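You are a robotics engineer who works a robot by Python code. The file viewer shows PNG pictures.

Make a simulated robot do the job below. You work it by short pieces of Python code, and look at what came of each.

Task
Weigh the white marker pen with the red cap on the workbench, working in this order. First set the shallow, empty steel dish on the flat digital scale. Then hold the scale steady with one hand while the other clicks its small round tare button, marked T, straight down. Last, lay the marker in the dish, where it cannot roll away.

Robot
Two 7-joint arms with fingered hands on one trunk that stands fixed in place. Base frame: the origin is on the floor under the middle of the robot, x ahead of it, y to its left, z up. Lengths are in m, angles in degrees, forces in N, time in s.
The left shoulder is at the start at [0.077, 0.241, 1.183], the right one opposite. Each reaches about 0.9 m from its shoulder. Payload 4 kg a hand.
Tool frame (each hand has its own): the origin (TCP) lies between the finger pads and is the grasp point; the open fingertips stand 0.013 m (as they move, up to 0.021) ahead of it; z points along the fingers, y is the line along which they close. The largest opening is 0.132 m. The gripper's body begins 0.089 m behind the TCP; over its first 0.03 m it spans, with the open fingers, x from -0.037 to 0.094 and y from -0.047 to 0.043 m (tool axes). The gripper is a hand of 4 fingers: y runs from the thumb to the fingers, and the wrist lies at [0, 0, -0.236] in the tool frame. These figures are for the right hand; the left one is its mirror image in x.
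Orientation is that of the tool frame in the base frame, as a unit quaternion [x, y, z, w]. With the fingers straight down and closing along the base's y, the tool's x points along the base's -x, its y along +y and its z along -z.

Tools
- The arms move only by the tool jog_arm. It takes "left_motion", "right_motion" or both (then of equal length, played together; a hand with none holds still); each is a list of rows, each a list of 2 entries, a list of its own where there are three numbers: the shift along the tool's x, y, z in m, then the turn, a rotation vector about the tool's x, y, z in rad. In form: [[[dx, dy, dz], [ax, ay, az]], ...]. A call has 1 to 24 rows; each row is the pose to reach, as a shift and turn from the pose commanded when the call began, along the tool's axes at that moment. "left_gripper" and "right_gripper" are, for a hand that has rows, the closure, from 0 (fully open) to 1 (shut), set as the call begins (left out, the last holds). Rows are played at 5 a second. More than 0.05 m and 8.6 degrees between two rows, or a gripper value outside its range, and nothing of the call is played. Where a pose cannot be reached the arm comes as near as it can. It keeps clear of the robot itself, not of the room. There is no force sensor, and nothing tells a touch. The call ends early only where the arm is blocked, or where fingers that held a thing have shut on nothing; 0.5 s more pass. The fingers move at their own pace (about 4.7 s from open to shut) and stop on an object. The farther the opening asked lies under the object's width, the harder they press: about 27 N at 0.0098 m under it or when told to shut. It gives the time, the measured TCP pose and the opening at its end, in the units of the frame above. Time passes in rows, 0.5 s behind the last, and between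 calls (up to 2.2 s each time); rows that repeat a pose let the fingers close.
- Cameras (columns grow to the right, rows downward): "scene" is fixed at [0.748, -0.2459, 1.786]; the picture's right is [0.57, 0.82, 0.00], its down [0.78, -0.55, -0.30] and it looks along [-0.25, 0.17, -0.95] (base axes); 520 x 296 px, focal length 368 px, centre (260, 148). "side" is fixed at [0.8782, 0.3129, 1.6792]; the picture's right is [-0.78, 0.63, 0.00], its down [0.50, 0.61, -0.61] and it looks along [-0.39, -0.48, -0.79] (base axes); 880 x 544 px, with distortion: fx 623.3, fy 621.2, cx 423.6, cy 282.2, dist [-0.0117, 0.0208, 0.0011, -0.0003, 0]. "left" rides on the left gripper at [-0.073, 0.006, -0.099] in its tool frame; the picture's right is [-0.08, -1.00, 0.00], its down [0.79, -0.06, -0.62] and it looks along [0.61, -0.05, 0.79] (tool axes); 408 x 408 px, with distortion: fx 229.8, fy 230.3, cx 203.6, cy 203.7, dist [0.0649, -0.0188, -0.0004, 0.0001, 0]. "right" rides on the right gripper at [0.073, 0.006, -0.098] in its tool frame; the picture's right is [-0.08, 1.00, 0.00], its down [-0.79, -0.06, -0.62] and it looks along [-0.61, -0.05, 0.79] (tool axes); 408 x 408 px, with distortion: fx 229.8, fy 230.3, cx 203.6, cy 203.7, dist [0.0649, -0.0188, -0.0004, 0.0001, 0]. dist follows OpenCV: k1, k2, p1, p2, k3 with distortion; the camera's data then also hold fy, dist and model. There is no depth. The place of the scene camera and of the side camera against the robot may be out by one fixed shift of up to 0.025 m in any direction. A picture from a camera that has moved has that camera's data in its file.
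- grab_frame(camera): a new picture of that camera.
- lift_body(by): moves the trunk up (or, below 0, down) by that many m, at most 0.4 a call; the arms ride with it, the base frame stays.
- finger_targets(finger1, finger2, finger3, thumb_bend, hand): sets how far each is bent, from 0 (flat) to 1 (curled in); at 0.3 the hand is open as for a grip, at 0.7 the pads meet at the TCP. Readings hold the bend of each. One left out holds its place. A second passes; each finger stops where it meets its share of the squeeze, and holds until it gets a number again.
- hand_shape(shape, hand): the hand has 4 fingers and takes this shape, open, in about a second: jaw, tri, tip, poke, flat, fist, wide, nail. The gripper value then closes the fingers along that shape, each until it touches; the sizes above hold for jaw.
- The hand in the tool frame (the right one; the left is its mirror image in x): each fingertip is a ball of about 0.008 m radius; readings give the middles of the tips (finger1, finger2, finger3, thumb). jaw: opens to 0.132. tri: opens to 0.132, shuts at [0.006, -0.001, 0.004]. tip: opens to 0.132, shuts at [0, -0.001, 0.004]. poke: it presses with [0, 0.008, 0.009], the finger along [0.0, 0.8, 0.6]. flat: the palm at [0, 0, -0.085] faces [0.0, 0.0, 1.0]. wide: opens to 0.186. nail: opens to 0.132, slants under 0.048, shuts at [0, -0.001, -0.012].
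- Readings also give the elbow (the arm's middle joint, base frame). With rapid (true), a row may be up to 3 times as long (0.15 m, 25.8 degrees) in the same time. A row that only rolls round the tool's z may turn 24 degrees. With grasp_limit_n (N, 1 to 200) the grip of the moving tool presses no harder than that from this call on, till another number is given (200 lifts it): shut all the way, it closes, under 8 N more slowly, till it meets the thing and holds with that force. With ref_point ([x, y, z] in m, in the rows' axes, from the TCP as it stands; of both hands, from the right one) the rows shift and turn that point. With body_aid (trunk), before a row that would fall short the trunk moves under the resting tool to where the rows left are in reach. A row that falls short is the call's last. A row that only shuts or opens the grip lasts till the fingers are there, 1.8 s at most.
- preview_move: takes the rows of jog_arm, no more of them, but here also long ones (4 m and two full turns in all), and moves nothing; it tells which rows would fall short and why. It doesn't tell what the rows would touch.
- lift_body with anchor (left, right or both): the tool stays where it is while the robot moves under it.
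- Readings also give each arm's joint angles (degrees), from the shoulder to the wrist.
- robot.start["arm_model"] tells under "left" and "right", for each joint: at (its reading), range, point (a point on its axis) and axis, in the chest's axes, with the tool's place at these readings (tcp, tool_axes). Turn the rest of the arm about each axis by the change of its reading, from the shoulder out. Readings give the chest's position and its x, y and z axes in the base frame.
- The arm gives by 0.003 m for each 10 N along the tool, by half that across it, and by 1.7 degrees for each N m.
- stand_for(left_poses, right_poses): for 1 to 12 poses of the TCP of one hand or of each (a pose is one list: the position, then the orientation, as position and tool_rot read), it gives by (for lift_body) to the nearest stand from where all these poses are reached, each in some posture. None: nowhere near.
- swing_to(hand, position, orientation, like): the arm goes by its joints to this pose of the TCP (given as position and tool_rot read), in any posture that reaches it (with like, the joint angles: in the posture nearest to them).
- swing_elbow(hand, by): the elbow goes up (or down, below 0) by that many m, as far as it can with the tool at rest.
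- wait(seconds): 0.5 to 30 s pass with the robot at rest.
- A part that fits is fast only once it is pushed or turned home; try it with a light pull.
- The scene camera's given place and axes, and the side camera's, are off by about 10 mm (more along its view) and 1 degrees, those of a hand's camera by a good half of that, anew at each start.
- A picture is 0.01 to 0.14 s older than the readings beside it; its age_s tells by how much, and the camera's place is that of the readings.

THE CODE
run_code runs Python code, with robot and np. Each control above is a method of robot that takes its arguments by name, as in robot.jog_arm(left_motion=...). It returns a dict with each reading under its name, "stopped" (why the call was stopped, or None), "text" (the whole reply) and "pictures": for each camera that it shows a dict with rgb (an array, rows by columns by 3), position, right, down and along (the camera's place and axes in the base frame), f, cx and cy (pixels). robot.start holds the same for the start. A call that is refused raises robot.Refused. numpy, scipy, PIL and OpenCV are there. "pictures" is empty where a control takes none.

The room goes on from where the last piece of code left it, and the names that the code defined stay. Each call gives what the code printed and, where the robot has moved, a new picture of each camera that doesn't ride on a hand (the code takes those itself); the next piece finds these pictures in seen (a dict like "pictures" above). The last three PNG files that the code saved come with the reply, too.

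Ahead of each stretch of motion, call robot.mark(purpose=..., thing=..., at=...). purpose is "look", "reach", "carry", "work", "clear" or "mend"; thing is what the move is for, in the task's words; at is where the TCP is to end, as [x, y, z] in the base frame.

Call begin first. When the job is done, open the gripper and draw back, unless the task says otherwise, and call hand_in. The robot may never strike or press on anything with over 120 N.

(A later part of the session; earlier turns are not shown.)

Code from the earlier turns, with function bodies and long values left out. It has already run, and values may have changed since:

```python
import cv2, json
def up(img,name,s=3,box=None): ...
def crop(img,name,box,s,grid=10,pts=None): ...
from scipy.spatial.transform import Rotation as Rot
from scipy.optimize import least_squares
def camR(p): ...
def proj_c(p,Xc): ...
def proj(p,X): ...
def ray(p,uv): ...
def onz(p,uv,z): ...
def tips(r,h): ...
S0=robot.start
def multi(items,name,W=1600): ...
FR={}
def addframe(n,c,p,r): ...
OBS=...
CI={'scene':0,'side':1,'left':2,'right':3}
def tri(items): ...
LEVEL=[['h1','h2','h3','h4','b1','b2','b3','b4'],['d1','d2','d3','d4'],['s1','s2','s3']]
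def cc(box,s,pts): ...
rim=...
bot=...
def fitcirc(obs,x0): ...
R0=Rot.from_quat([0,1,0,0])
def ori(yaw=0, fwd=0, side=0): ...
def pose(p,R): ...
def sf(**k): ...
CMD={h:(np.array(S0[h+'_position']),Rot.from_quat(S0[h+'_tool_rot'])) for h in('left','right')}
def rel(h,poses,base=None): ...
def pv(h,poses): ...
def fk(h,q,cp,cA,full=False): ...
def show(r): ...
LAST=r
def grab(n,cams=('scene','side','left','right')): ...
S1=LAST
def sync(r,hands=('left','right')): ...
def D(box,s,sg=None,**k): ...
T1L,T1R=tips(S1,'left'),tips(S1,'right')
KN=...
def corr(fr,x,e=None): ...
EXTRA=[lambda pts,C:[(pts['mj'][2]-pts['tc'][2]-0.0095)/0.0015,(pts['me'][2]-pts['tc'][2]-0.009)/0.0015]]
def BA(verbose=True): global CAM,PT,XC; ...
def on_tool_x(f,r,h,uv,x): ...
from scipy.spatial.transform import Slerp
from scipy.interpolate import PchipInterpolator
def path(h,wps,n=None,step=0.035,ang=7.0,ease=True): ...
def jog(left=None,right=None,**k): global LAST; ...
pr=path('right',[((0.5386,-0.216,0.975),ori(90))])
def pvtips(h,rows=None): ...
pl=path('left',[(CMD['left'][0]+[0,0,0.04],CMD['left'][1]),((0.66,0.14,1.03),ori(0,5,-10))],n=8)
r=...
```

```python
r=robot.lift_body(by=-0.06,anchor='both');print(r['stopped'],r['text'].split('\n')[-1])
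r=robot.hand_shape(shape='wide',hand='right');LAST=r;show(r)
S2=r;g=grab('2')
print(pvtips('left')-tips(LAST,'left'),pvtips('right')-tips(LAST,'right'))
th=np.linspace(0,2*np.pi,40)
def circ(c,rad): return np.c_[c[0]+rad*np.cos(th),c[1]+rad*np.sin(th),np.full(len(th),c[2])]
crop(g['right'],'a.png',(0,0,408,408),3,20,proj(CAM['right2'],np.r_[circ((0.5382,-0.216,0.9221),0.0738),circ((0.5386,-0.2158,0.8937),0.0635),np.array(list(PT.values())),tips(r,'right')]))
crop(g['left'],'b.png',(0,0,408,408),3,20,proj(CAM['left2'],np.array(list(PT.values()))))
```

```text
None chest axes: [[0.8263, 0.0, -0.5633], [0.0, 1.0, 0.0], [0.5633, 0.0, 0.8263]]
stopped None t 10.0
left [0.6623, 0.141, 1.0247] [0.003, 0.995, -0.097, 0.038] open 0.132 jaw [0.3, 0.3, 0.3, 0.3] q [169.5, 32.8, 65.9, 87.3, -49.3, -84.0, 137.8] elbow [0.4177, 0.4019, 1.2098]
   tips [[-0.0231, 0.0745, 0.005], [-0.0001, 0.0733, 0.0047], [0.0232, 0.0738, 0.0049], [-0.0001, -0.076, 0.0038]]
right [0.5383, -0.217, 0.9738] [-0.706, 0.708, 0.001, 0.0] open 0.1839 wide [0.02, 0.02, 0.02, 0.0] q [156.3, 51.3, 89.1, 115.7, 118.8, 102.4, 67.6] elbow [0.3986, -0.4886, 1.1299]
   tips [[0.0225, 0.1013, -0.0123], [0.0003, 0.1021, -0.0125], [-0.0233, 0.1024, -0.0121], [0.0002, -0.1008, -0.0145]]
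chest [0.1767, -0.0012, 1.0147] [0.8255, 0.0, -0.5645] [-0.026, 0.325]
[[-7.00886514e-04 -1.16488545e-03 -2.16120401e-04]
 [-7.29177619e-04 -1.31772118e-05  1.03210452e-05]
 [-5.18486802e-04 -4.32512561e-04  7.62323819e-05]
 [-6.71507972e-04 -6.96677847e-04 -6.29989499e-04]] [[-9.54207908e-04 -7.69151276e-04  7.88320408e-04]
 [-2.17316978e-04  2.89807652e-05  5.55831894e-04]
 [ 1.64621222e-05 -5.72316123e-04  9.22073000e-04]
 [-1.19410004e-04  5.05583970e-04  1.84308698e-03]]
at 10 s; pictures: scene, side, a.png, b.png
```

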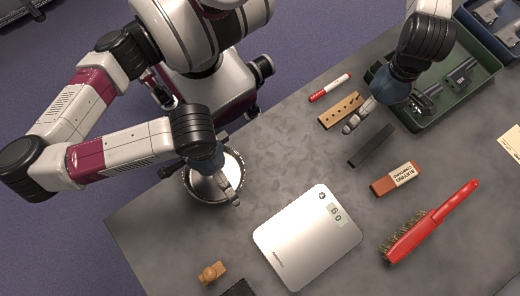

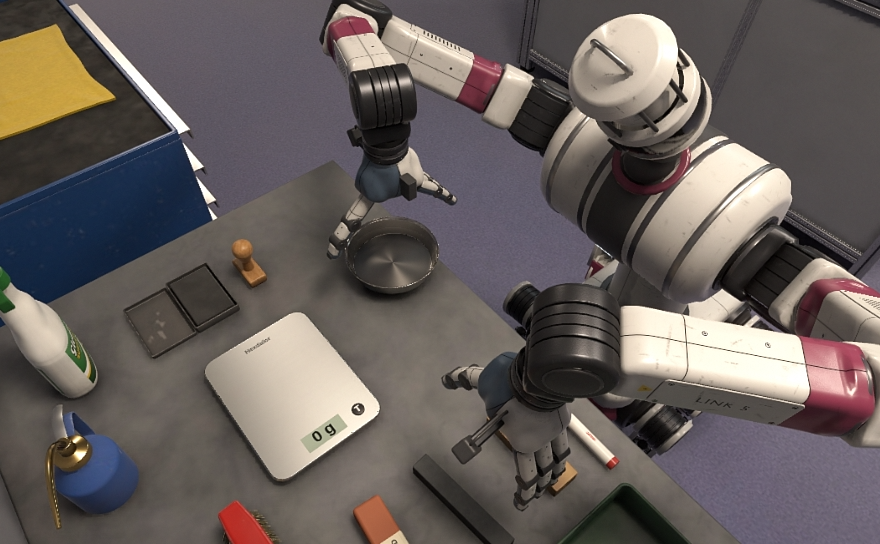

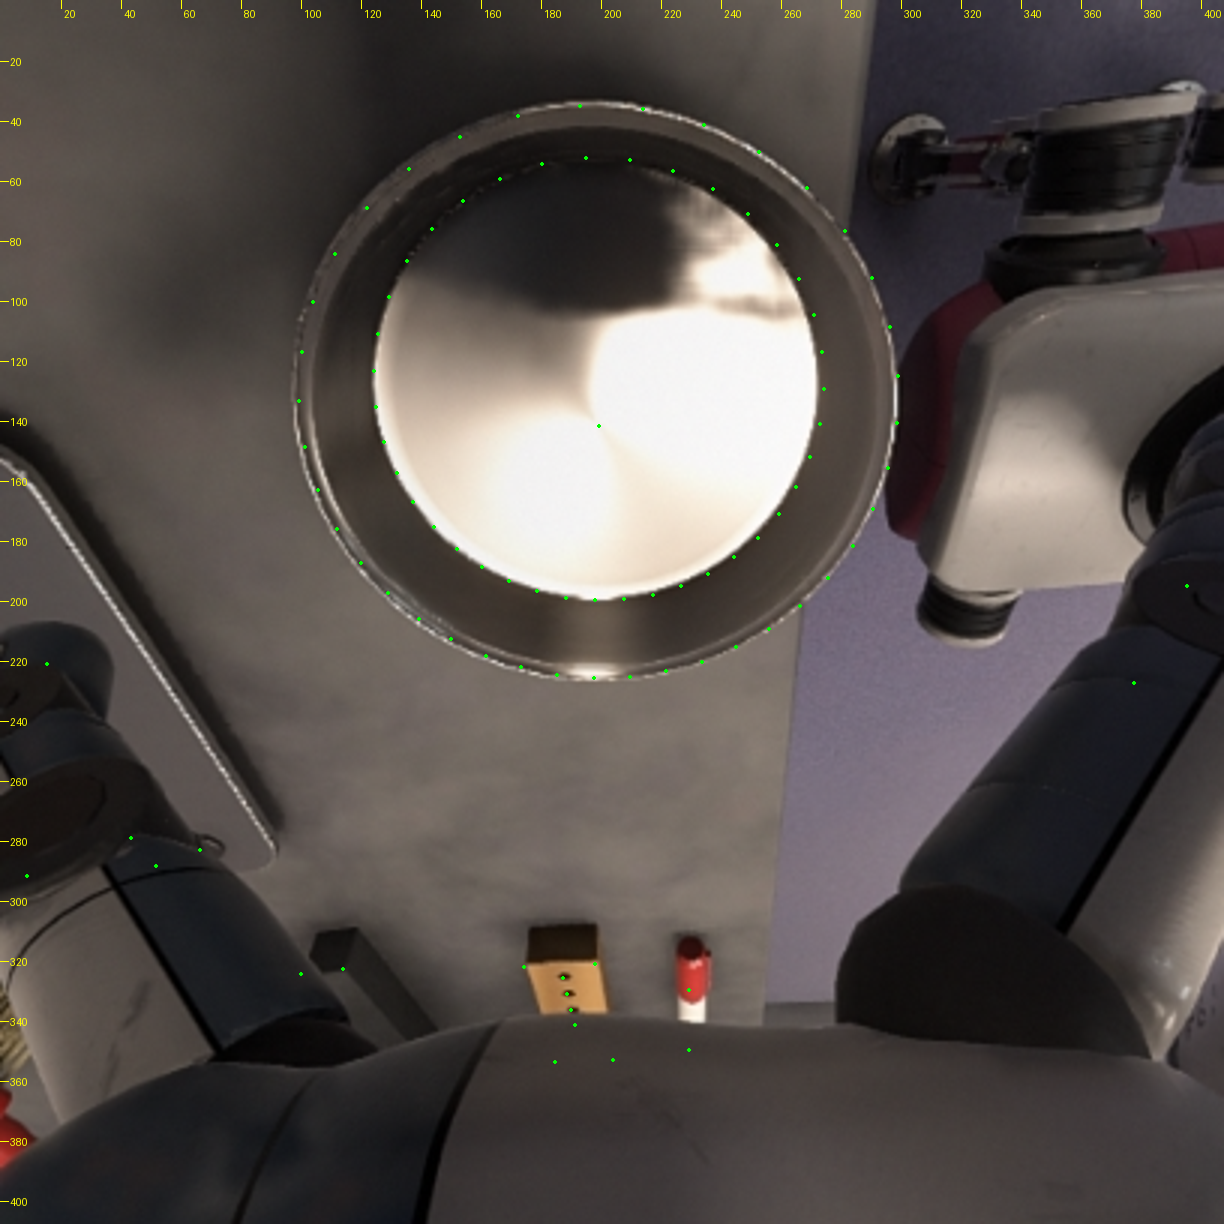

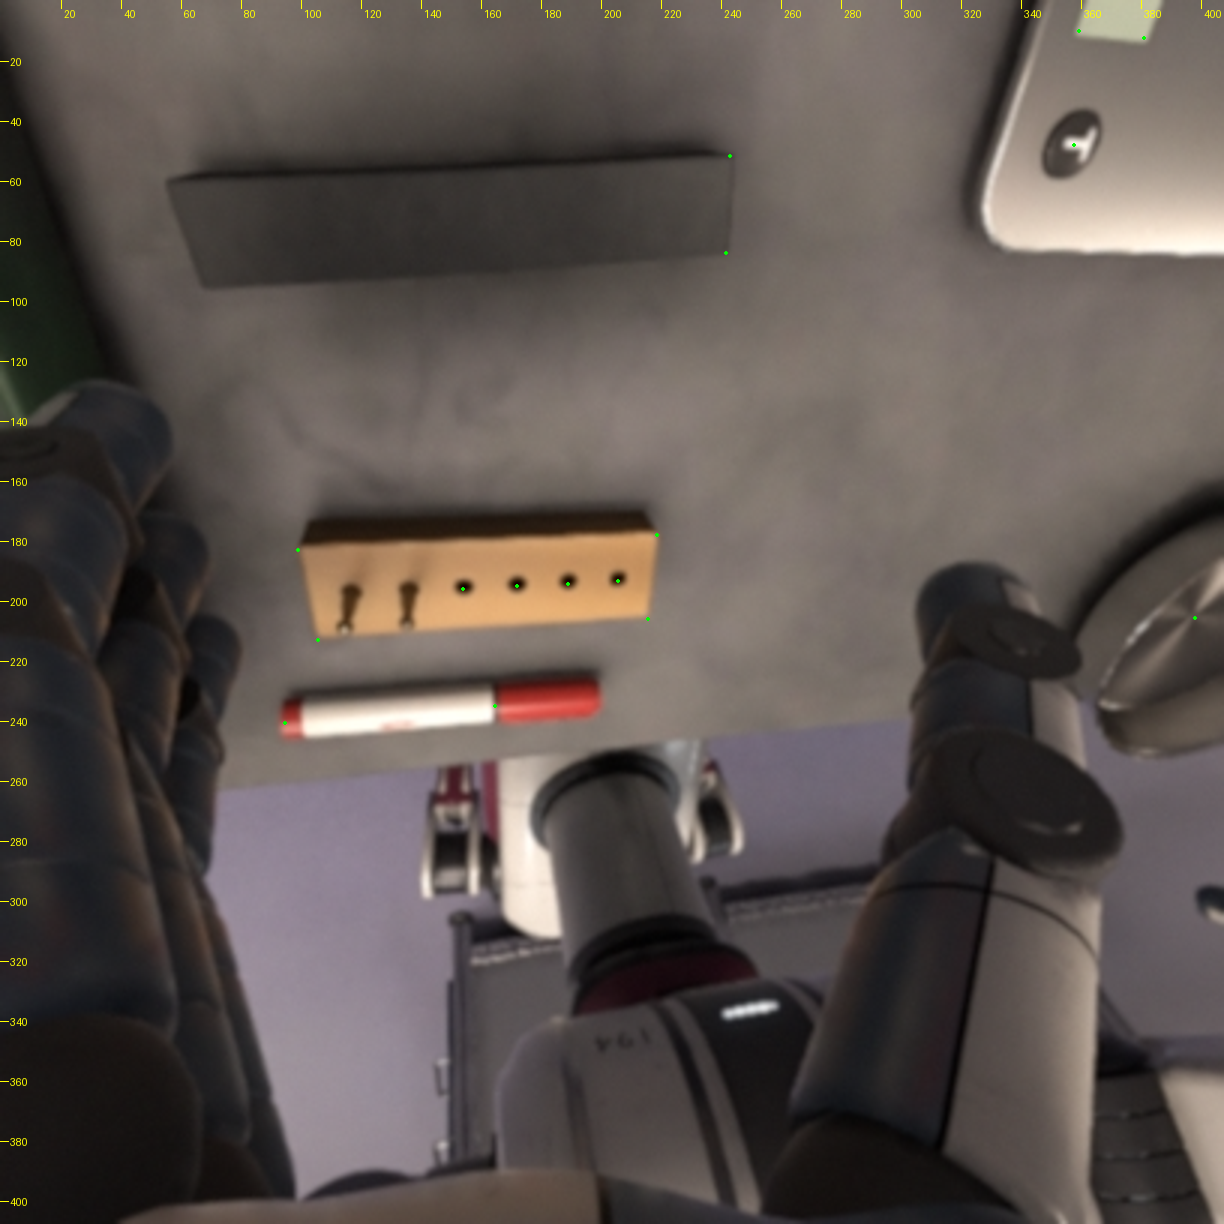

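```python
OBS['left2']=D((0,0),3,0.6,h4=(464,587),h3=(517,584),h2=(568,581.5),h1=(618.5,579),b4=(300,545),b3=(318,638),b2=(658,531),b1=(647,617),T=(1072,144),d2=(1075,35),d1=(1147,43),s2=(734,155),s1=(728,253),mj=(495,703))
OBS['right2']=D((0,0),3,0.7,dish=(597,425),b2=(527,963),b1=(598,961),h1=(564.5,976),h2=(569.5,994),s1=(343,969))
OBS['right2'].pop('s1')
BA()
rim['right2']=cc((0,0),3,[(590,104),(700,125),(760,153),(844,235),(895,380),(884,480),(825,578),(735,647),(595,678),(470,648),(392,596),(322,505),(297,400),(330,255),(410,162),(500,118)])
bot['right2']=cc((0,0),3,[(374,380),(400,490),(480,568),(595,600),(710,568),(793,485),(818,390),(795,275),(700,183),(470,195),(405,265)])
print('rim',fitcirc(rim,[.54,-.215,.92,.08]));print('bot',fitcirc(bot,[.54,-.215,.89,.06]))
print(onz(CAM['side0'],cc((180,140),4,[(515,712),(650,872),(790,1042),(782,1112),(620,1225),(450,1345),(362,1335),(230,1140),(106,955),(125,882),(280,787),(435,697)]),PT['d1'][2]).round(4))
CMD['left']=(np.array([0.6615,0.1406,1.0247]),Rot.from_quat(LAST['left_tool_rot']))
CMD['right']=(np.array([0.5382,-0.2168,0.975]),ori(90))
def lean(yaw,a,az):
    # lean the fingers by a degrees toward the azimuth az
    ax=np.array([np.sin(np.radians(az)),-np.cos(np.radians(az)),0])
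    return Rot.from_rotvec(ax*np.radians(a))*ori(yaw)
for y0,y1 in[(90,58),(-90,-122),(-90,-32),(90,148)]:
    for a in (8,12,16,20):
        print(y0,y1,a,pv('left',[((0.517,0.168,0.96),ori(y0)),((0.517,0.168,0.895),ori(y0)),((0.517,0.168,0.96),ori(y0)),((0.785,-0.132,0.965),lean(y1,a,-32)),((0.785,-0.132,0.925),lean(y1,a,-32))]).split('\n')[0][:230])
for s in(0,15,30): print(s,pv('right',[((0.539,-0.216,0.912),ori(90)),((0.787,-0.132,0.96),ori(90)),((0.789,-0.2,0.885),ori(90,0,s))]).split('\n')[0])
```

```text
side0 rms 0.21 {}
scene0 rms 0.26 {}
left0 rms 0.24 {}
right0 rms 0.26 {}
left1 rms 0.29 {'mj': (-0.9, 0.5)}
right1 rms 0.15 {}
left2 rms 0.27 {}
right2 rms 0.29 {}
side0 [1.1 0.2]; side0 [-0.5 -1. ]; 
cost 31.28920056482005
scene [-0.7  4.1 -4.6] [-0.34  0.56  0.8 ]
side [ 0.   2.7 -5.6] [-0.55 -0.04 -0.03]
left [ 7.1 -0.3 -4.3] [-0.34  0.41  0.18]
right [  3.    1.8 -14.1] [-0.03  0.03  0.38]
shift [ 0.0198 -0.0024 -0.004 ]
T [ 0.7348 -0.0351  0.9008] [0.7 1.  1.7]
b1 [0.5689 0.0848 0.9037] [0.8 0.6 1.1]
b2 [0.6079 0.0847 0.9033] [0.7 0.6 1.1]
b3 [0.569  0.2129 0.9037] [0.8 0.6 1.1]
b4 [0.6074 0.2127 0.9036] [0.8 0.6 1.1]
ball [ 0.7269 -0.3491  0.9452] [1.  1.  1.4]
d1 [ 0.7597 -0.0465  0.9006] [0.8 0.9 1.4]
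d2 [ 0.7598 -0.0233  0.9003] [0.7 0.9 1.4]
d3 [ 0.8191 -0.0234  0.9005] [0.9 0.9 1.4]
d4 [ 0.8194 -0.0463  0.9005] [0.9 0.9 1.4]
dish [ 0.5391 -0.2161  0.8943] [0.7 0.7 1.2]
h1 [0.5883 0.0989 0.9038] [0.7 0.6 1.1]
h2 [0.5883 0.1189 0.9038] [0.7 0.5 1.1]
h3 [0.5883 0.1388 0.9038] [0.7 0.5 1.1]
h4 [0.5883 0.1588 0.9038] [0.8 0.5 1.1]
me [0.5192 0.235  0.8917] [1.  0.7 1.4]
mj [0.5176 0.1481 0.8915] [1.  0.6 1.4]
s1 [0.7035 0.0735 0.9052] [0.8 0.8 1.8]
s2 [0.7274 0.0762 0.9052] [0.7 0.8 1.8]
tc [ 0.4702 -0.4958  0.8824] [1.1 1.5 1.4]
rim (array([ 0.5384, -0.2161,  0.9221,  0.0738]), np.float64(0.001))
bot (array([ 0.5389, -0.2159,  0.8938,  0.0634]), np.float64(0.0007))
[[ 0.7059 -0.2044  0.9006]
 [ 0.7057 -0.1149  0.9006]
 [ 0.7065 -0.029   0.9006]
 [ 0.724  -0.0097  0.9006]
 [ 0.7888 -0.0107  0.9006]
 [ 0.8532 -0.0112  0.9006]
 [ 0.8733 -0.0316  0.9006]
 [ 0.8736 -0.1174  0.9006]
 [ 0.8735 -0.2071  0.9006]
 [ 0.8546 -0.2297  0.9006]
 [ 0.7913 -0.2304  0.9006]
 [ 0.7258 -0.2292  0.9006]]
90 58 8 left hand would fall short: row 1, 2, 3, 4, 5 (row 1: joint 1, 7 at its end (1 is at the shoulder); short by 0.114 m and 65.0 degrees; no clear posture reaches the last pose from here; it does with the tool turned by [-16.0, -25.0
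90 58 12 left hand would fall short: row 1, 2, 3, 4, 5 (row 1: joint 1, 7 at its end (1 is at the shoulder); short by 0.114 m and 65.0 degrees; no clear posture reaches the last pose from here; it does with the tool turned by [-8.0, -13.0,
90 58 16 left hand would fall short: row 1, 2, 3, 4, 5 (row 1: joint 1, 7 at its end (1 is at the shoulder); short by 0.114 m and 65.0 degrees; no clear posture reaches the last pose from here; it does with the tool turned by [-8.0, -13.0,
90 58 20 left hand would fall short: row 1, 2, 3, 4, 5 (row 1: joint 1, 7 at its end (1 is at the shoulder); short by 0.114 m and 65.0 degrees; another posture of the arm reaches the last pose; with body_aid the robot looks for a place fro
-90 -122 8 left hand would fall short: row 4, 5 (row 4: the arm would meet the robot's body; short by 0.051 m and 4.0 degrees; no clear posture reaches the last pose from here; it does with the tool turned by [7.0, -29.0, 3.0] degrees about 
-90 -122 12 left hand would fall short: row 4, 5 (row 4: the arm would meet the robot's body; short by 0.035 m and 3.0 degrees; no clear posture reaches the last pose from here; it does with the tool turned by [-8.0, -13.0, 0.0] degrees about
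-90 -122 16 left hand would fall short: row 4, 5 (row 4: the arm would meet the robot's body; short by 0.017 m and 1.0 degrees; no clear posture reaches the last pose from here; it does with the tool turned by [3.0, -14.0, 3.0] degrees about 
-90 -122 20 every row is in reach
-90 -32 8 left hand would fall short: row 4, 5 (row 4: the arm would meet the robot's body; short by 0.052 m and 8.0 degrees; no clear posture reaches the last pose from here; it does with the tool turned by [-16.0, -25.0, 0.0] degrees abou
-90 -32 12 left hand would fall short: row 4, 5 (row 4: the arm would meet the robot's body; short by 0.035 m and 5.0 degrees; no clear posture reaches the last pose from here; it does with the tool turned by [-8.0, -13.0, 0.0] degrees about
-90 -32 16 left hand would fall short: row 4, 5 (row 4: the arm would meet the robot's body; short by 0.017 m and 2.0 degrees; no clear posture reaches the last pose from here; it does with the tool turned by [3.0, -14.0, 3.0] degrees about 
-90 -32 20 every row is in reach
90 148 8 left hand would fall short: row 1, 2, 3, 4, 5 (row 1: joint 1, 7 at its end (1 is at the shoulder); short by 0.114 m and 65.0 degrees; no clear posture reaches the last pose from here; it does with the tool turned by [7.0, -29.0, 
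90 148 12 left hand would fall short: row 1, 2, 3, 4, 5 (row 1: joint 1, 7 at its end (1 is at the shoulder); short by 0.114 m and 65.0 degrees; no clear posture reaches the last pose from here; it does with the tool turned by [-8.0, -13.0,
90 148 16 left hand would fall short: row 1, 2, 3, 4, 5 (row 1: joint 1, 7 at its end (1 is at the shoulder); short by 0.114 m and 65.0 degrees; no clear posture reaches the last pose from here; it does with the tool turned by [3.0, -14.0, 
90 148 20 left hand would fall short: row 1, 2, 3, 4, 5 (row 1: joint 1, 7 at its end (1 is at the shoulder); short by 0.114 m and 65.0 degrees; another posture of the arm reaches the last pose; with body_aid the robot looks for a place fro
0 every row is in reach
15 every row is in reach
30 every row is in reach
at 10 s; pictures: scene, side
```

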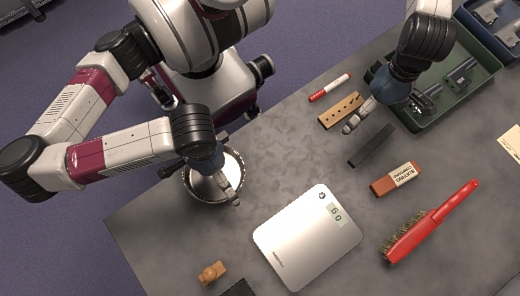

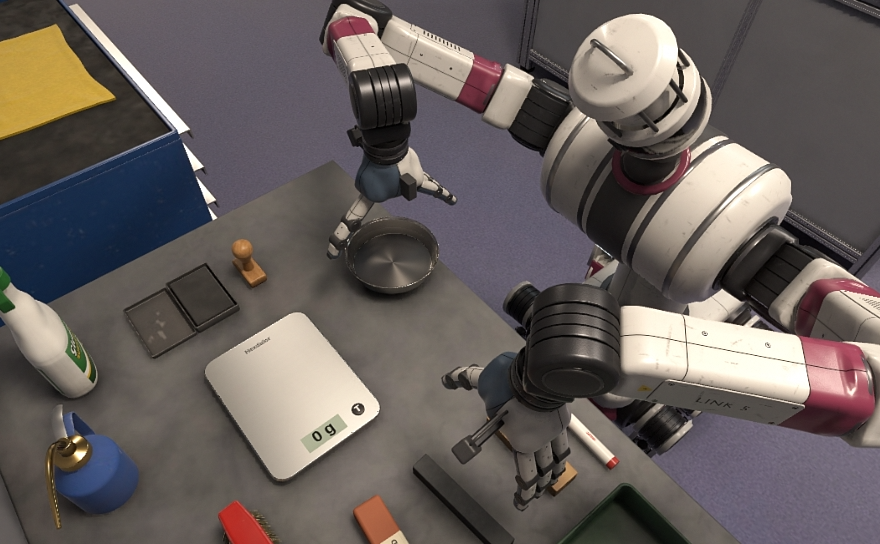

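```python
def ok(h,poses): return pv(h,poses).startswith('every')
pre=[((0.517,0.168,0.96),ori(-90))]
for c in[(0.787,-0.132),(0.785,-0.125),(0.78,-0.125)]:
    for az in(-30,-45,-60,-75):
        print(c,az,[a for a in(10,12,14,16,18,20,22) if ok('left',pre+[((*c,0.965),lean(az-90,a,az)),((*c,0.925),lean(az-90,a,az))])])
for y in(90,):
    for s in(0,10,20,30): print('right marker',y,s,pv('right',[((0.517,0.16,0.95),ori(y,0,s)),((0.517,0.16,0.895),ori(y,0,s))]).split('\n')[0])
```

```text
(0.787, -0.132) -30 [20, 22]
(0.787, -0.132) -45 [20, 22]
(0.787, -0.132) -60 [20, 22]
(0.787, -0.132) -75 []
(0.785, -0.125) -30 [20, 22]
(0.785, -0.125) -45 [18, 20, 22]
(0.785, -0.125) -60 [20, 22]
(0.785, -0.125) -75 [22]
(0.78, -0.125) -30 [18, 20, 22]
(0.78, -0.125) -45 [18, 20, 22]
(0.78, -0.125) -60 [18, 20, 22]
(0.78, -0.125) -75 [22]
right marker 90 0 every row is in reach
right marker 90 10 every row is in reach
right marker 90 20 every row is in reach
right marker 90 30 every row is in reach
at 10 s; pictures: scene, side
```

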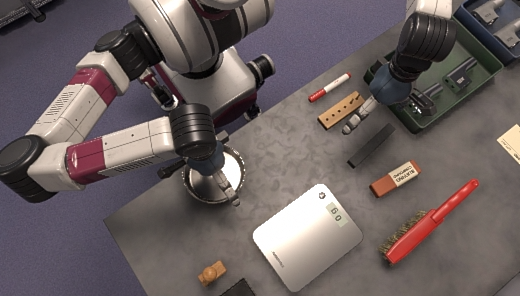

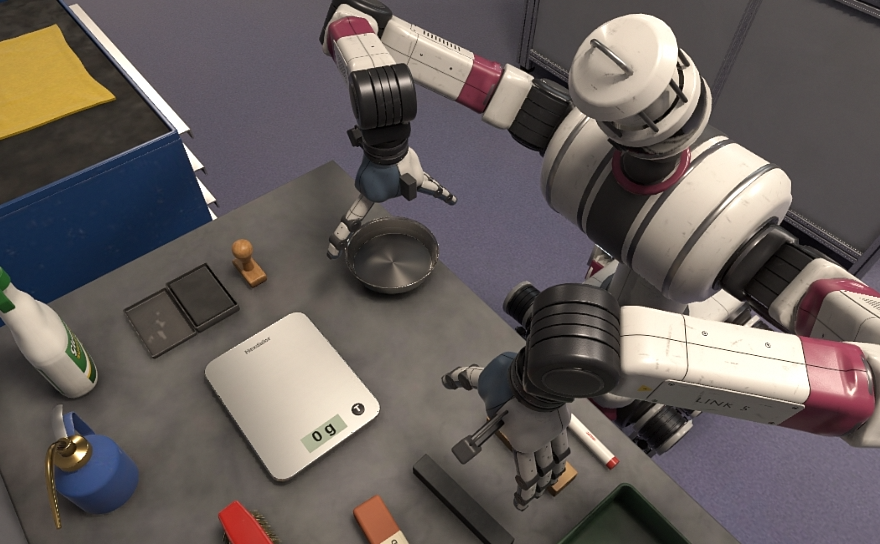

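```python
robot.mark(purpose='reach',thing='steel dish',at=[0.5386,-0.216,0.910])
r=jog(right=path('right',[((0.5386,-0.216,0.910),ori(90))],n=5))
r=jog(right=[CMD['right']],right_gripper=1.0,grasp_limit_n=15)
show(r)
g=grab('3',('right','side'));up(g['right'],'a.png',2);crop(g['side'],'b.png',(310,130,480,310),5)
```

```text
right err mm [-0.5 -0.5  0.3] deg [ 0.    0.   -0.16]
stopped None []
right err mm [ 0.3 -0.5  0.9] deg [ 0.16 -0.16 -0.16]
stopped None []
stopped None t 13.6
left [0.6622, 0.141, 1.0246] [0.003, 0.995, -0.097, 0.038] open 0.132 jaw [0.3, 0.3, 0.3, 0.3] q [169.4, 32.8, 65.9, 87.4, -49.3, -84.0, 137.8] elbow [0.4177, 0.4019, 1.2098]
   tips [[-0.0231, 0.0745, 0.005], [-0.0001, 0.0733, 0.0047], [0.0232, 0.0738, 0.0049], [-0.0001, -0.076, 0.0038]]
right [0.5389, -0.2165, 0.9109] [-0.706, 0.708, 0.0, 0.002] open 0.1498 wide [0.27, 0.24, 0.26, 0.17] q [151.3, 53.5, 84.9, 121.8, 112.2, 95.5, 68.8] elbow [0.3949, -0.4967, 1.1034]
   tips [[0.0233, 0.0779, 0.0021], [-0.0005, 0.0812, 0.0014], [-0.0231, 0.0795, 0.0026], [0.0, -0.0823, -0.0007]]
chest [0.1765, -0.0012, 1.0148] [0.8256, 0.0, -0.5642] [-0.026, 0.325]
at 14 s; pictures: scene, side, a.png, b.png
```

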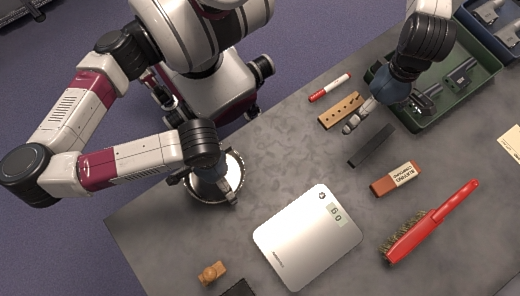

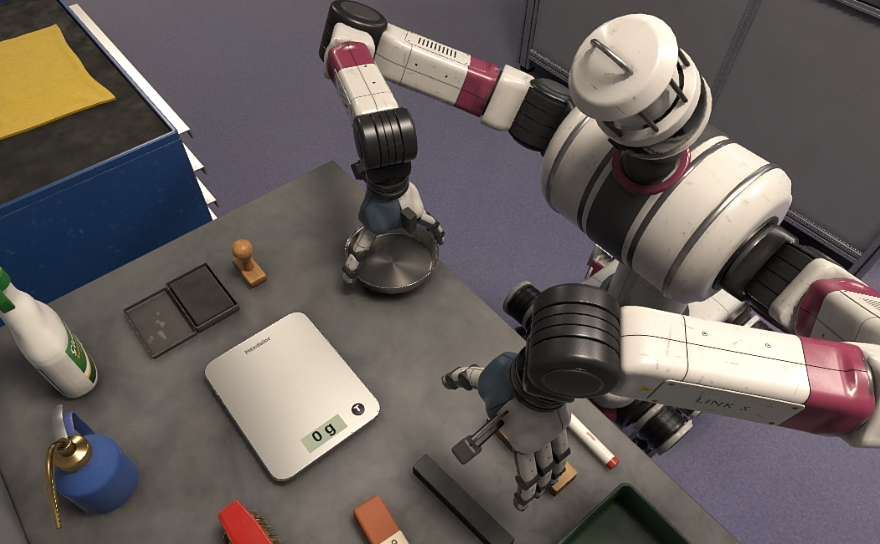

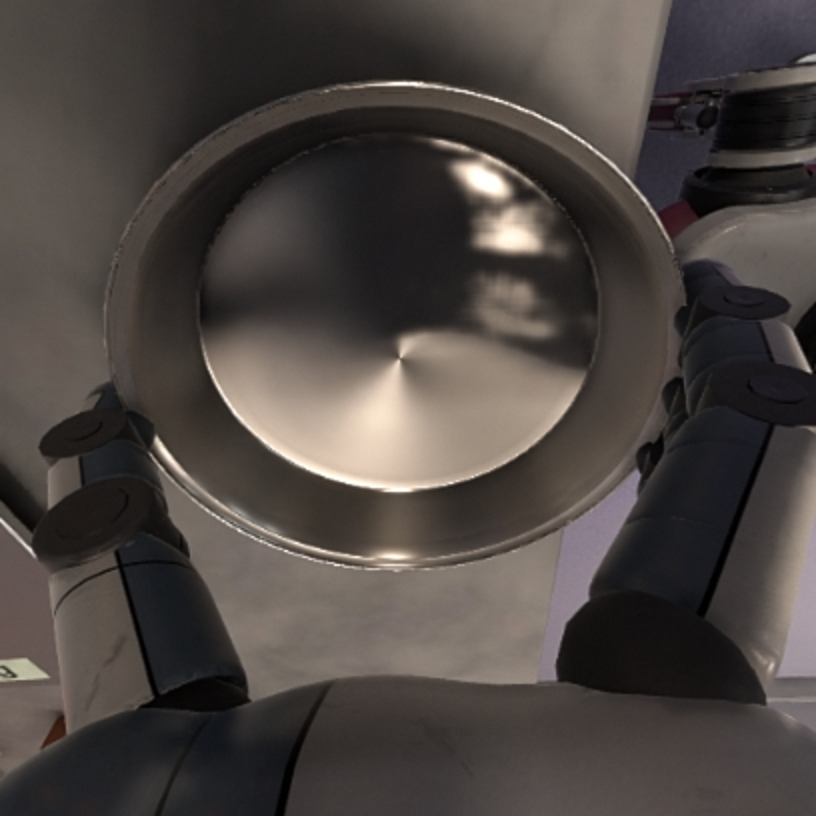

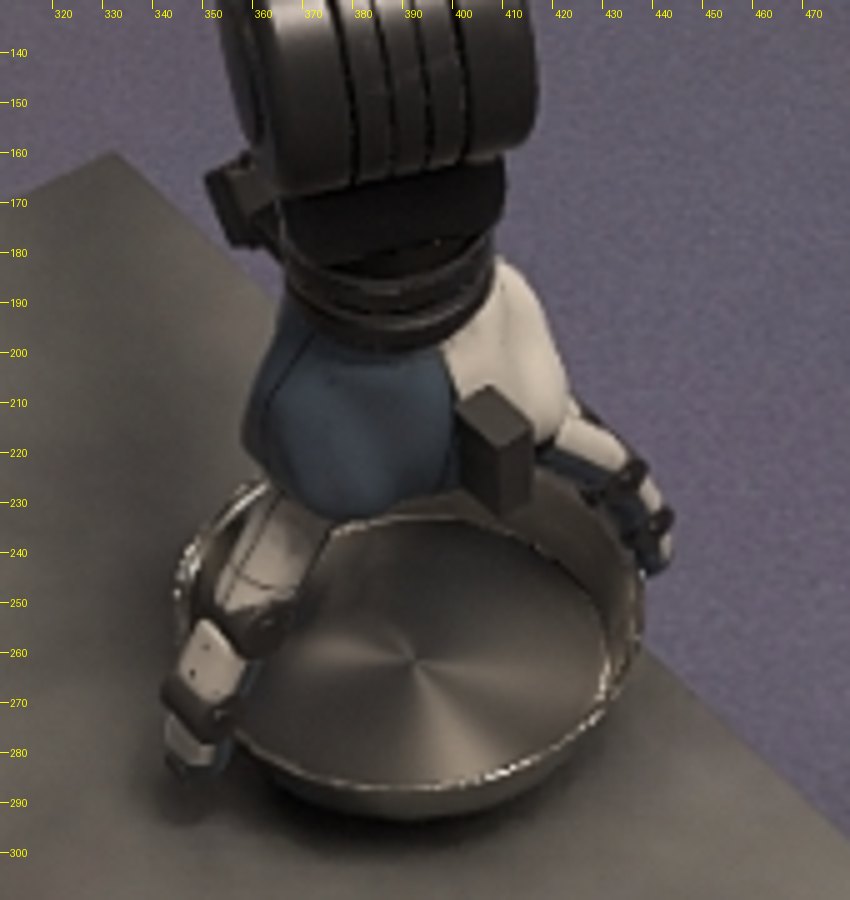

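```python
S3=LAST;g3=g
robot.mark(purpose='carry',thing='steel dish',at=[0.789,-0.130,0.928])
r=jog(right=path('right',[((0.541,-0.215,0.93),ori(90)),((0.575,-0.204,0.958),ori(90))],n=5))
show(r)
g=grab('4',('right','side'));multi([(g3['right'],(0,0,408,408),2,None),(g['right'],(0,0,408,408),2,None)],'a.png',1700)
```

```text
right err mm [-0.8  0.  -0.6] deg [ 0.    0.   -0.08]
stopped None []
stopped None t 15.0
left [0.6623, 0.141, 1.0246] [0.003, 0.995, -0.097, 0.038] open 0.132 jaw [0.3, 0.3, 0.3, 0.3] q [169.0, 32.7, 65.7, 87.4, -49.4, -83.8, 137.7] elbow [0.4165, 0.4027, 1.212]
   tips [[-0.0231, 0.0745, 0.005], [-0.0001, 0.0733, 0.0047], [0.0232, 0.0738, 0.0049], [-0.0001, -0.076, 0.0038]]
right [0.5742, -0.204, 0.9574] [-0.707, 0.708, 0.0, 0.0] open 0.1468 wide [0.26, 0.24, 0.26, 0.17] q [152.3, 47.1, 87.5, 110.0, 114.7, 100.3, 64.8] elbow [0.4194, -0.4706, 1.1243]
   tips [[0.0226, 0.0782, 0.0029], [-0.0005, 0.0812, 0.0014], [-0.0231, 0.0795, 0.0026], [0.0, -0.0823, -0.0007]]
chest [0.1748, -0.0004, 1.0162] [0.8285, 0.0, -0.56] [-0.026, 0.325]
at 15 s; pictures: scene, side, a.png
```

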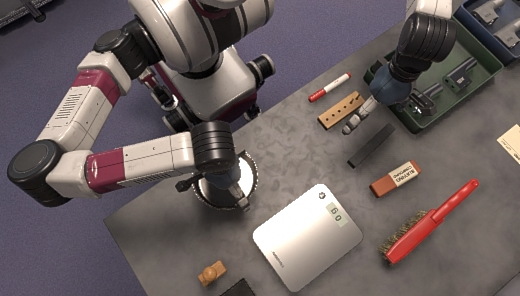

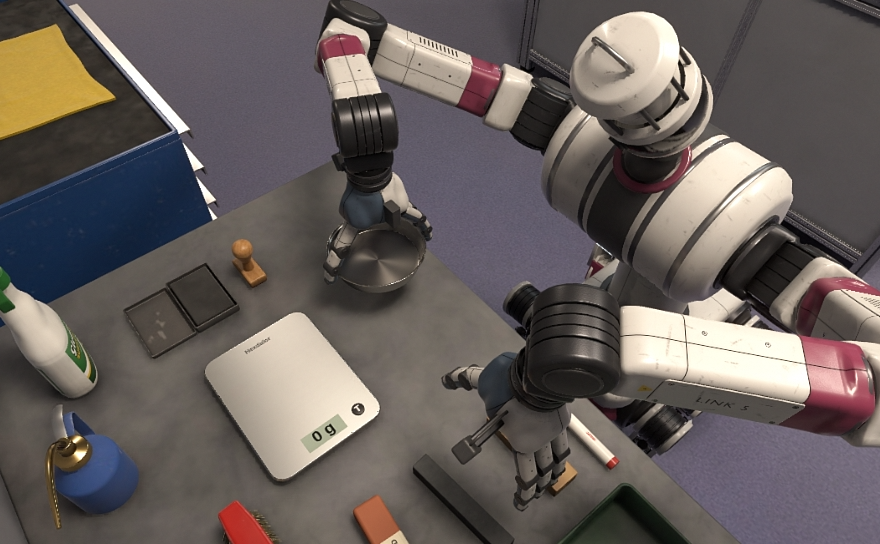

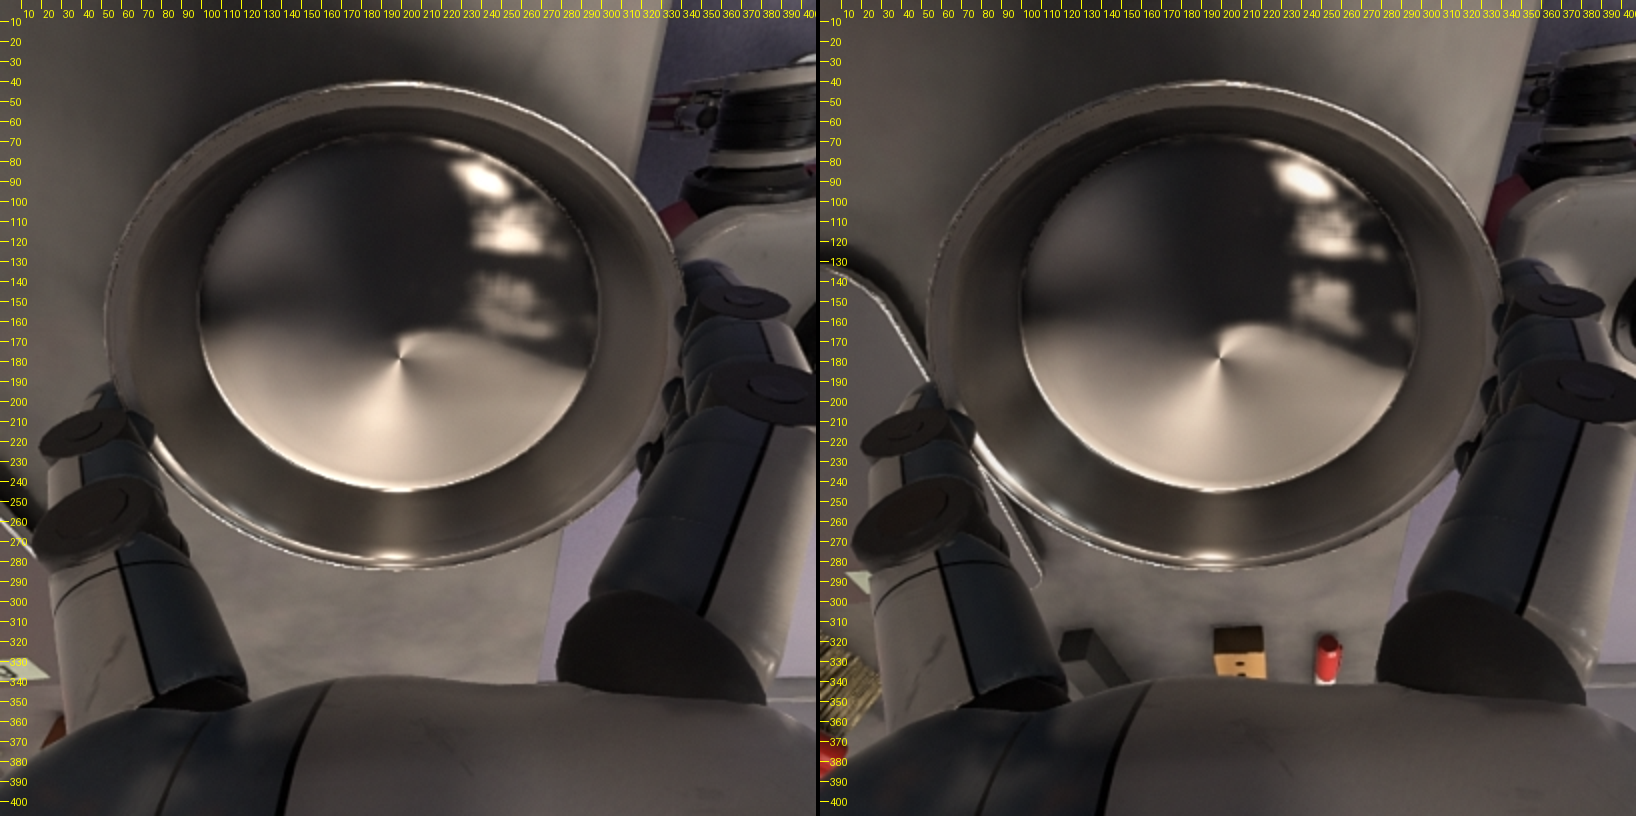

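```python
pr=path('right',[((0.76,-0.139,0.958),ori(90)),((0.7892,-0.130,0.939),ori(90))],n=10)
pr+=[(np.array([0.7892,-0.130,z]),ori(90)) for z in(0.934,0.930,0.927)]
print(pv('right',pr))
r=jog(right=pr);show(r)
g=grab('5',('right','side','left'));multi([(g3['right'],(0,0,408,408),2,None),(g['right'],(0,0,408,408),2,None)],'a.png',1700);crop(g['side'],'b.png',(180,260,400,500),5)
```

```text
every row is in reach
right fingertips at the last pose, as now bent (base frame): [[0.711, -0.153, 0.924], [0.708, -0.13, 0.926], [0.71, -0.107, 0.925], [0.871, -0.13, 0.928]]
right err mm [-0.3  0.4  1.4] deg [-0.   -0.16 -0.16]
stopped None []
stopped None t 17.9
left [0.6619, 0.1409, 1.0251] [0.003, 0.995, -0.097, 0.038] open 0.132 jaw [0.3, 0.3, 0.3, 0.3] q [169.0, 32.7, 65.7, 87.3, -49.3, -83.7, 137.7] elbow [0.4177, 0.4027, 1.2112]
   tips [[-0.0231, 0.0745, 0.005], [-0.0001, 0.0733, 0.0047], [0.0232, 0.0738, 0.0049], [-0.0001, -0.076, 0.0038]]
right [0.7889, -0.1296, 0.9284] [-0.706, 0.708, -0.001, 0.001] open 0.1468 wide [0.28, 0.24, 0.27, 0.13] q [142.2, 12.5, 81.7, 47.7, 106.1, 98.8, 35.3] elbow [0.5173, -0.2829, 1.1107]
   tips [[0.0234, 0.0768, 0.0028], [-0.0005, 0.0812, 0.0014], [-0.0229, 0.078, 0.0016], [-0.0002, -0.0827, -0.0011]]
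chest [0.1739, -0.0008, 1.0166] [0.8292, 0.0, -0.559] [-0.026, 0.325]
at 18 s; pictures: scene, side, a.png, b.png
```

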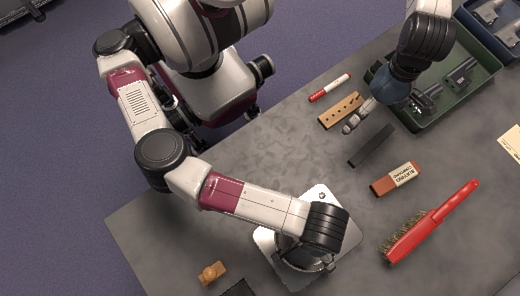

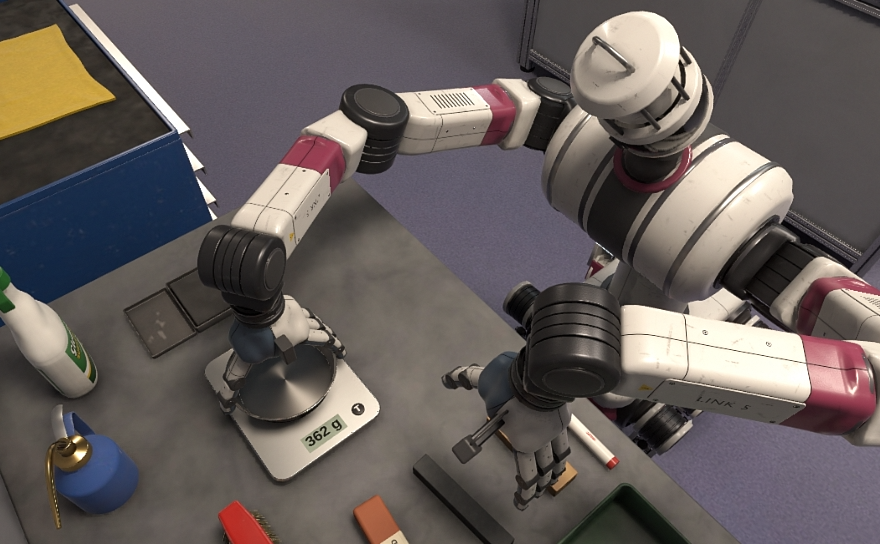

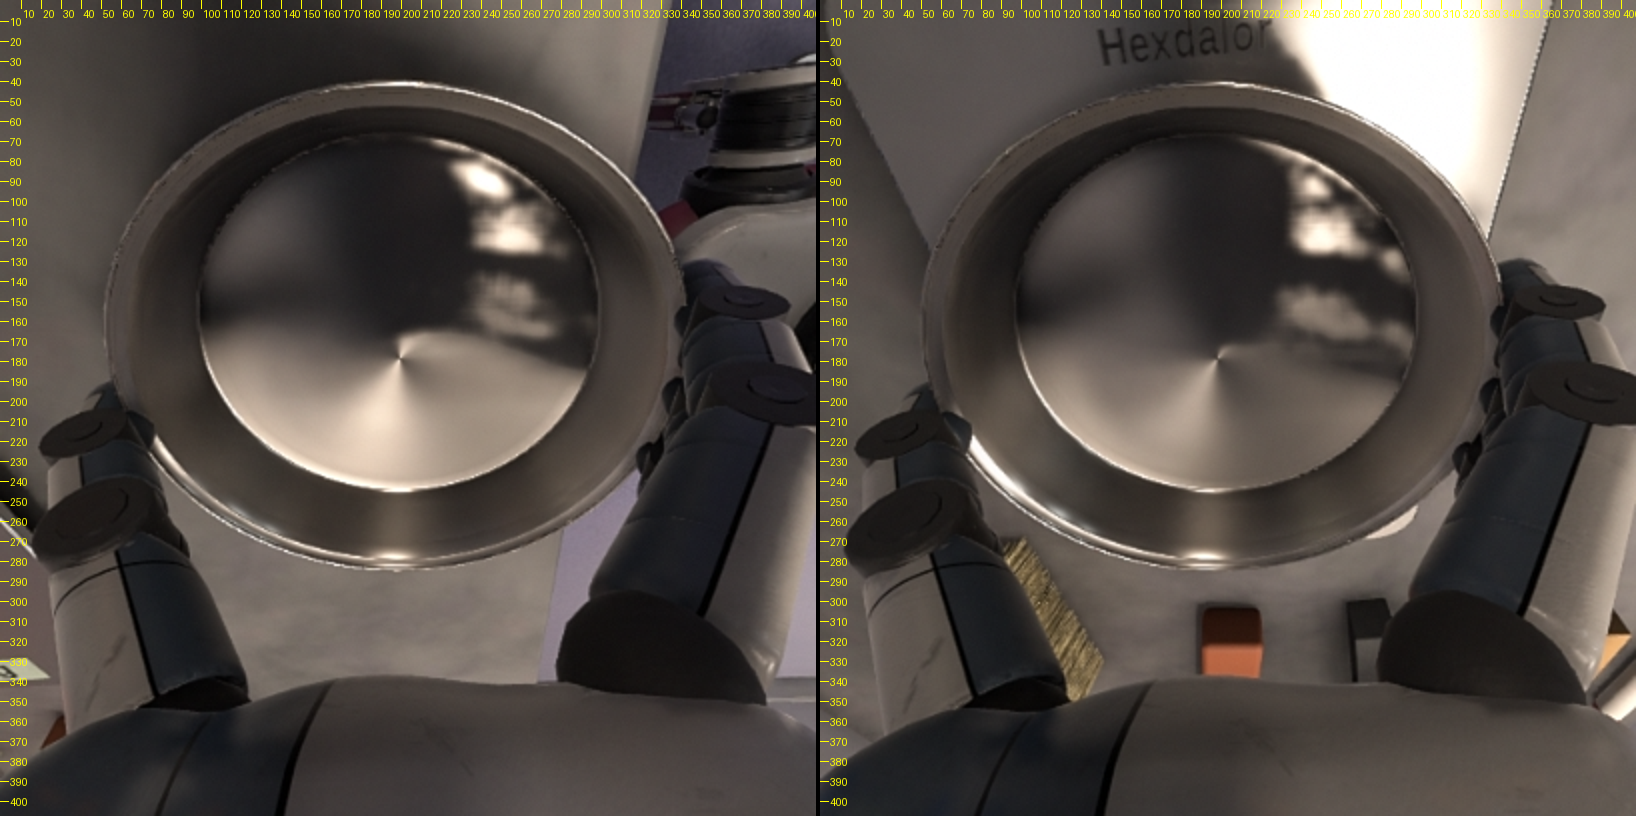

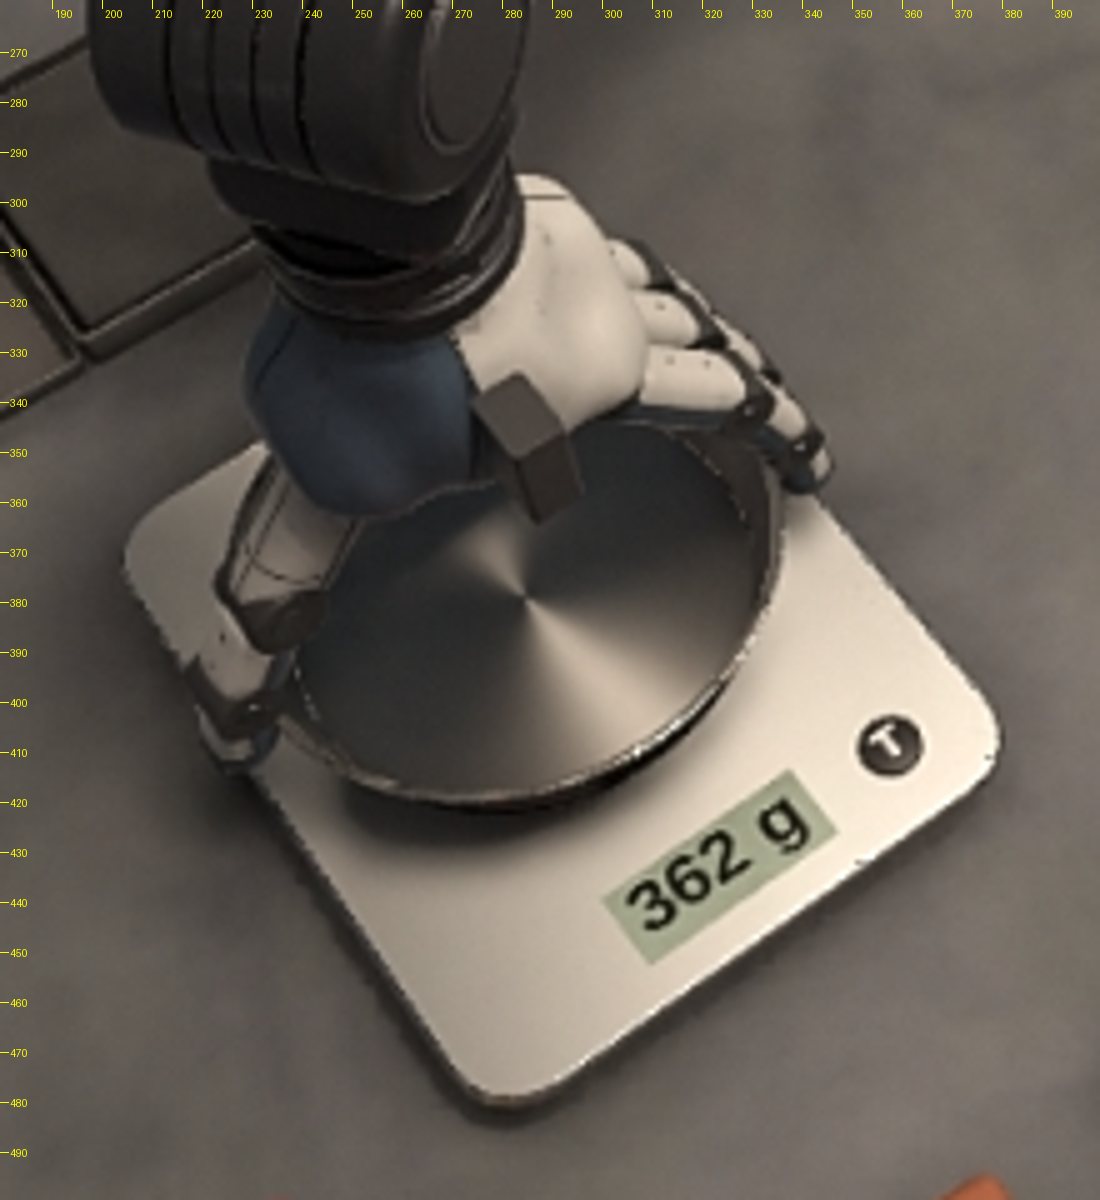

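```python
ZT=0.8828;ZS=0.9006
DC=np.array([0.7897,-0.1296])
def chain(tipy,x,sgn):
    base=np.array([0.037,-0.09]) if sgn>0 else np.array([0.033,-0.088])
    pts=np.array([[0.058,-0.051],[0.069,-0.021],[0.074,0.005]]) if sgn>0 else np.array([[0.056,-0.050],[0.0695,-0.020],[0.075,0.004]])
    v=pts-base;L=np.linalg.norm(v[-1]);a=np.arcsin((tipy-base[0])/L)-np.arctan2(v[-1,0],v[-1,1])
    w=np.c_[v[:,0]*np.cos(a)+v[:,1]*np.sin(a),-v[:,0]*np.sin(a)+v[:,1]*np.cos(a)]+base
    J=np.r_[[base],w];rad=np.array([0.013,0.0115,0.0095,0.0085])+(0.001 if sgn<0 else 0)
    t=np.linspace(0,3,31)
    return np.c_[np.full(31,x),sgn*np.interp(t,range(4),J[:,0]),np.interp(t,range(4),J[:,1])],np.interp(t,range(4),rad)
def dishdist(X):
    rr=np.linalg.norm(X[:,:2]-DC,axis=1);q=np.c_[rr,X[:,2]]
    a=np.array([0.060,ZS]);b=np.array([0.0745,ZS+0.0395]);t=np.clip((q-a)@(b-a)/((b-a)@(b-a)),0,1)
    return np.linalg.norm(q-a-t[:,None]*(b-a),axis=1)
def scaledist(X):
    d=np.abs(X[:,:2]-[0.7897,-0.1203])-np.array([0.0838,0.1098])+0.022
    h=np.linalg.norm(np.maximum(d,0),axis=1)+np.minimum(d.max(1),0)-0.022
    return np.hypot(np.maximum(h,0),np.maximum(X[:,2]-ZS,0))
def clr(p,R,ty):
    o=[]
    for (x,s),y in zip([(0.023,1),(0,1),(-0.023,1),(0,-1)],ty):
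        X,rad=chain(y,x,s);X=R.apply(X)+p
        o.append([(dishdist(X)-rad).min(),(scaledist(X)-rad).min(),(X[:,2]-rad).min()-ZT])
    return (np.array(o).T*1000).round(1).tolist()
print('now',clr(np.array(LAST['right_position']),ori(90),[0.0768,0.0812,0.078,0.0827]))
for s in(10,15,20,25):
    for y in(-0.192,-0.198,-0.203):
        print(s,y,clr(np.array([0.7897,y,0.890]),ori(90,0,s),[0.102,0.095,0.102,0.095]))
pr=path('right',[((0.7897,-0.178,0.917),ori(90,0,13)),((0.7897,-0.197,0.890),ori(90,0,18))],n=7)
for p,R in pr: print(p.round(3),clr(p,R,[0.102,0.102,0.102,0.101]))
print(pv('right',pr))
```

```text
now [[-6.0, -5.4, -5.0, -6.4], [15.4, 17.4, 16.0, 18.2], [33.2, 35.2, 33.8, 36.0]]
10 -0.192 [[29.5, 12.3, 4.6, 9.4], [6.6, -0.5, 9.4, -1.0], [6.0, 4.8, 14.0, 5.7]]
10 -0.198 [[34.3, 16.5, 7.5, 13.5], [8.5, -0.5, 9.4, -1.0], [6.0, 4.8, 14.0, 5.7]]
10 -0.203 [[38.4, 20.1, 10.2, 17.3], [10.8, -0.5, 9.4, -1.0], [6.0, 4.8, 14.0, 5.7]]
15 -0.192 [[32.9, 15.6, 7.6, 12.6], [6.0, -0.6, 10.3, -1.1], [3.8, 4.6, 15.7, 5.5]]
15 -0.198 [[38.0, 20.0, 10.8, 17.1], [8.2, -0.6, 10.3, -1.1], [3.8, 4.6, 15.7, 5.5]]
15 -0.203 [[42.3, 23.9, 13.8, 21.0], [10.7, -0.6, 10.3, -1.1], [3.8, 4.6, 15.7, 5.5]]
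20 -0.192 [[36.6, 18.9, 10.7, 15.9], [5.3, -0.8, 11.1, -1.2], [1.6, 4.5, 17.3, 5.3]]
20 -0.198 [[41.9, 23.6, 14.2, 20.7], [8.0, -0.8, 11.1, -1.2], [1.6, 4.5, 17.3, 5.3]]
20 -0.203 [[46.3, 27.7, 17.3, 24.8], [10.7, -0.8, 11.1, -1.2], [1.6, 4.5, 17.3, 5.3]]
25 -0.192 [[40.4, 22.4, 13.7, 19.5], [4.8, -1.1, 11.9, -1.6], [-0.6, 4.3, 18.8, 5.0]]
25 -0.198 [[45.8, 27.3, 17.6, 24.4], [7.9, -1.1, 11.9, -1.6], [-0.6, 4.3, 18.8, 5.0]]
25 -0.203 [[50.3, 31.5, 20.9, 28.7], [10.9, -1.1, 11.9, -1.5], [-0.6, 4.3, 18.8, 5.0]]
[ 0.789 -0.135  0.927] [[18.0, 14.6, 16.0, 12.5], [33.1, 33.6, 34.0, 33.4], [46.5, 47.0, 47.5, 47.7]]
[ 0.789 -0.148  0.926] [[21.3, 15.6, 14.5, 13.8], [30.7, 32.3, 34.0, 32.2], [43.9, 45.8, 47.6, 46.4]]
[ 0.79  -0.161  0.923] [[25.2, 17.8, 14.3, 16.1], [27.0, 29.8, 32.7, 29.7], [39.7, 42.9, 46.2, 43.6]]
[ 0.79  -0.173  0.919] [[30.0, 20.7, 15.4, 18.8], [22.4, 26.2, 30.2, 26.1], [34.3, 38.9, 43.5, 39.5]]
[ 0.79  -0.184  0.912] [[34.9, 23.1, 16.0, 20.7], [16.0, 20.2, 24.9, 19.9], [25.7, 31.5, 37.3, 32.1]]
[ 0.79  -0.194  0.897] [[37.8, 23.5, 13.0, 20.3], [9.1, 10.6, 14.2, 9.5], [9.5, 16.2, 22.9, 16.8]]
[ 0.79  -0.197  0.89 ] [[39.5, 23.7, 12.3, 20.5], [7.6, 7.0, 10.8, 5.8], [2.5, 9.6, 16.7, 10.2]]
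every row is in reach
right fingertips at the last pose, as now bent (base frame): [[0.712, -0.218, 0.88], [0.708, -0.197, 0.889], [0.711, -0.174, 0.895], [0.872, -0.197, 0.891]]
at 18 s; pictures: scene, side
```

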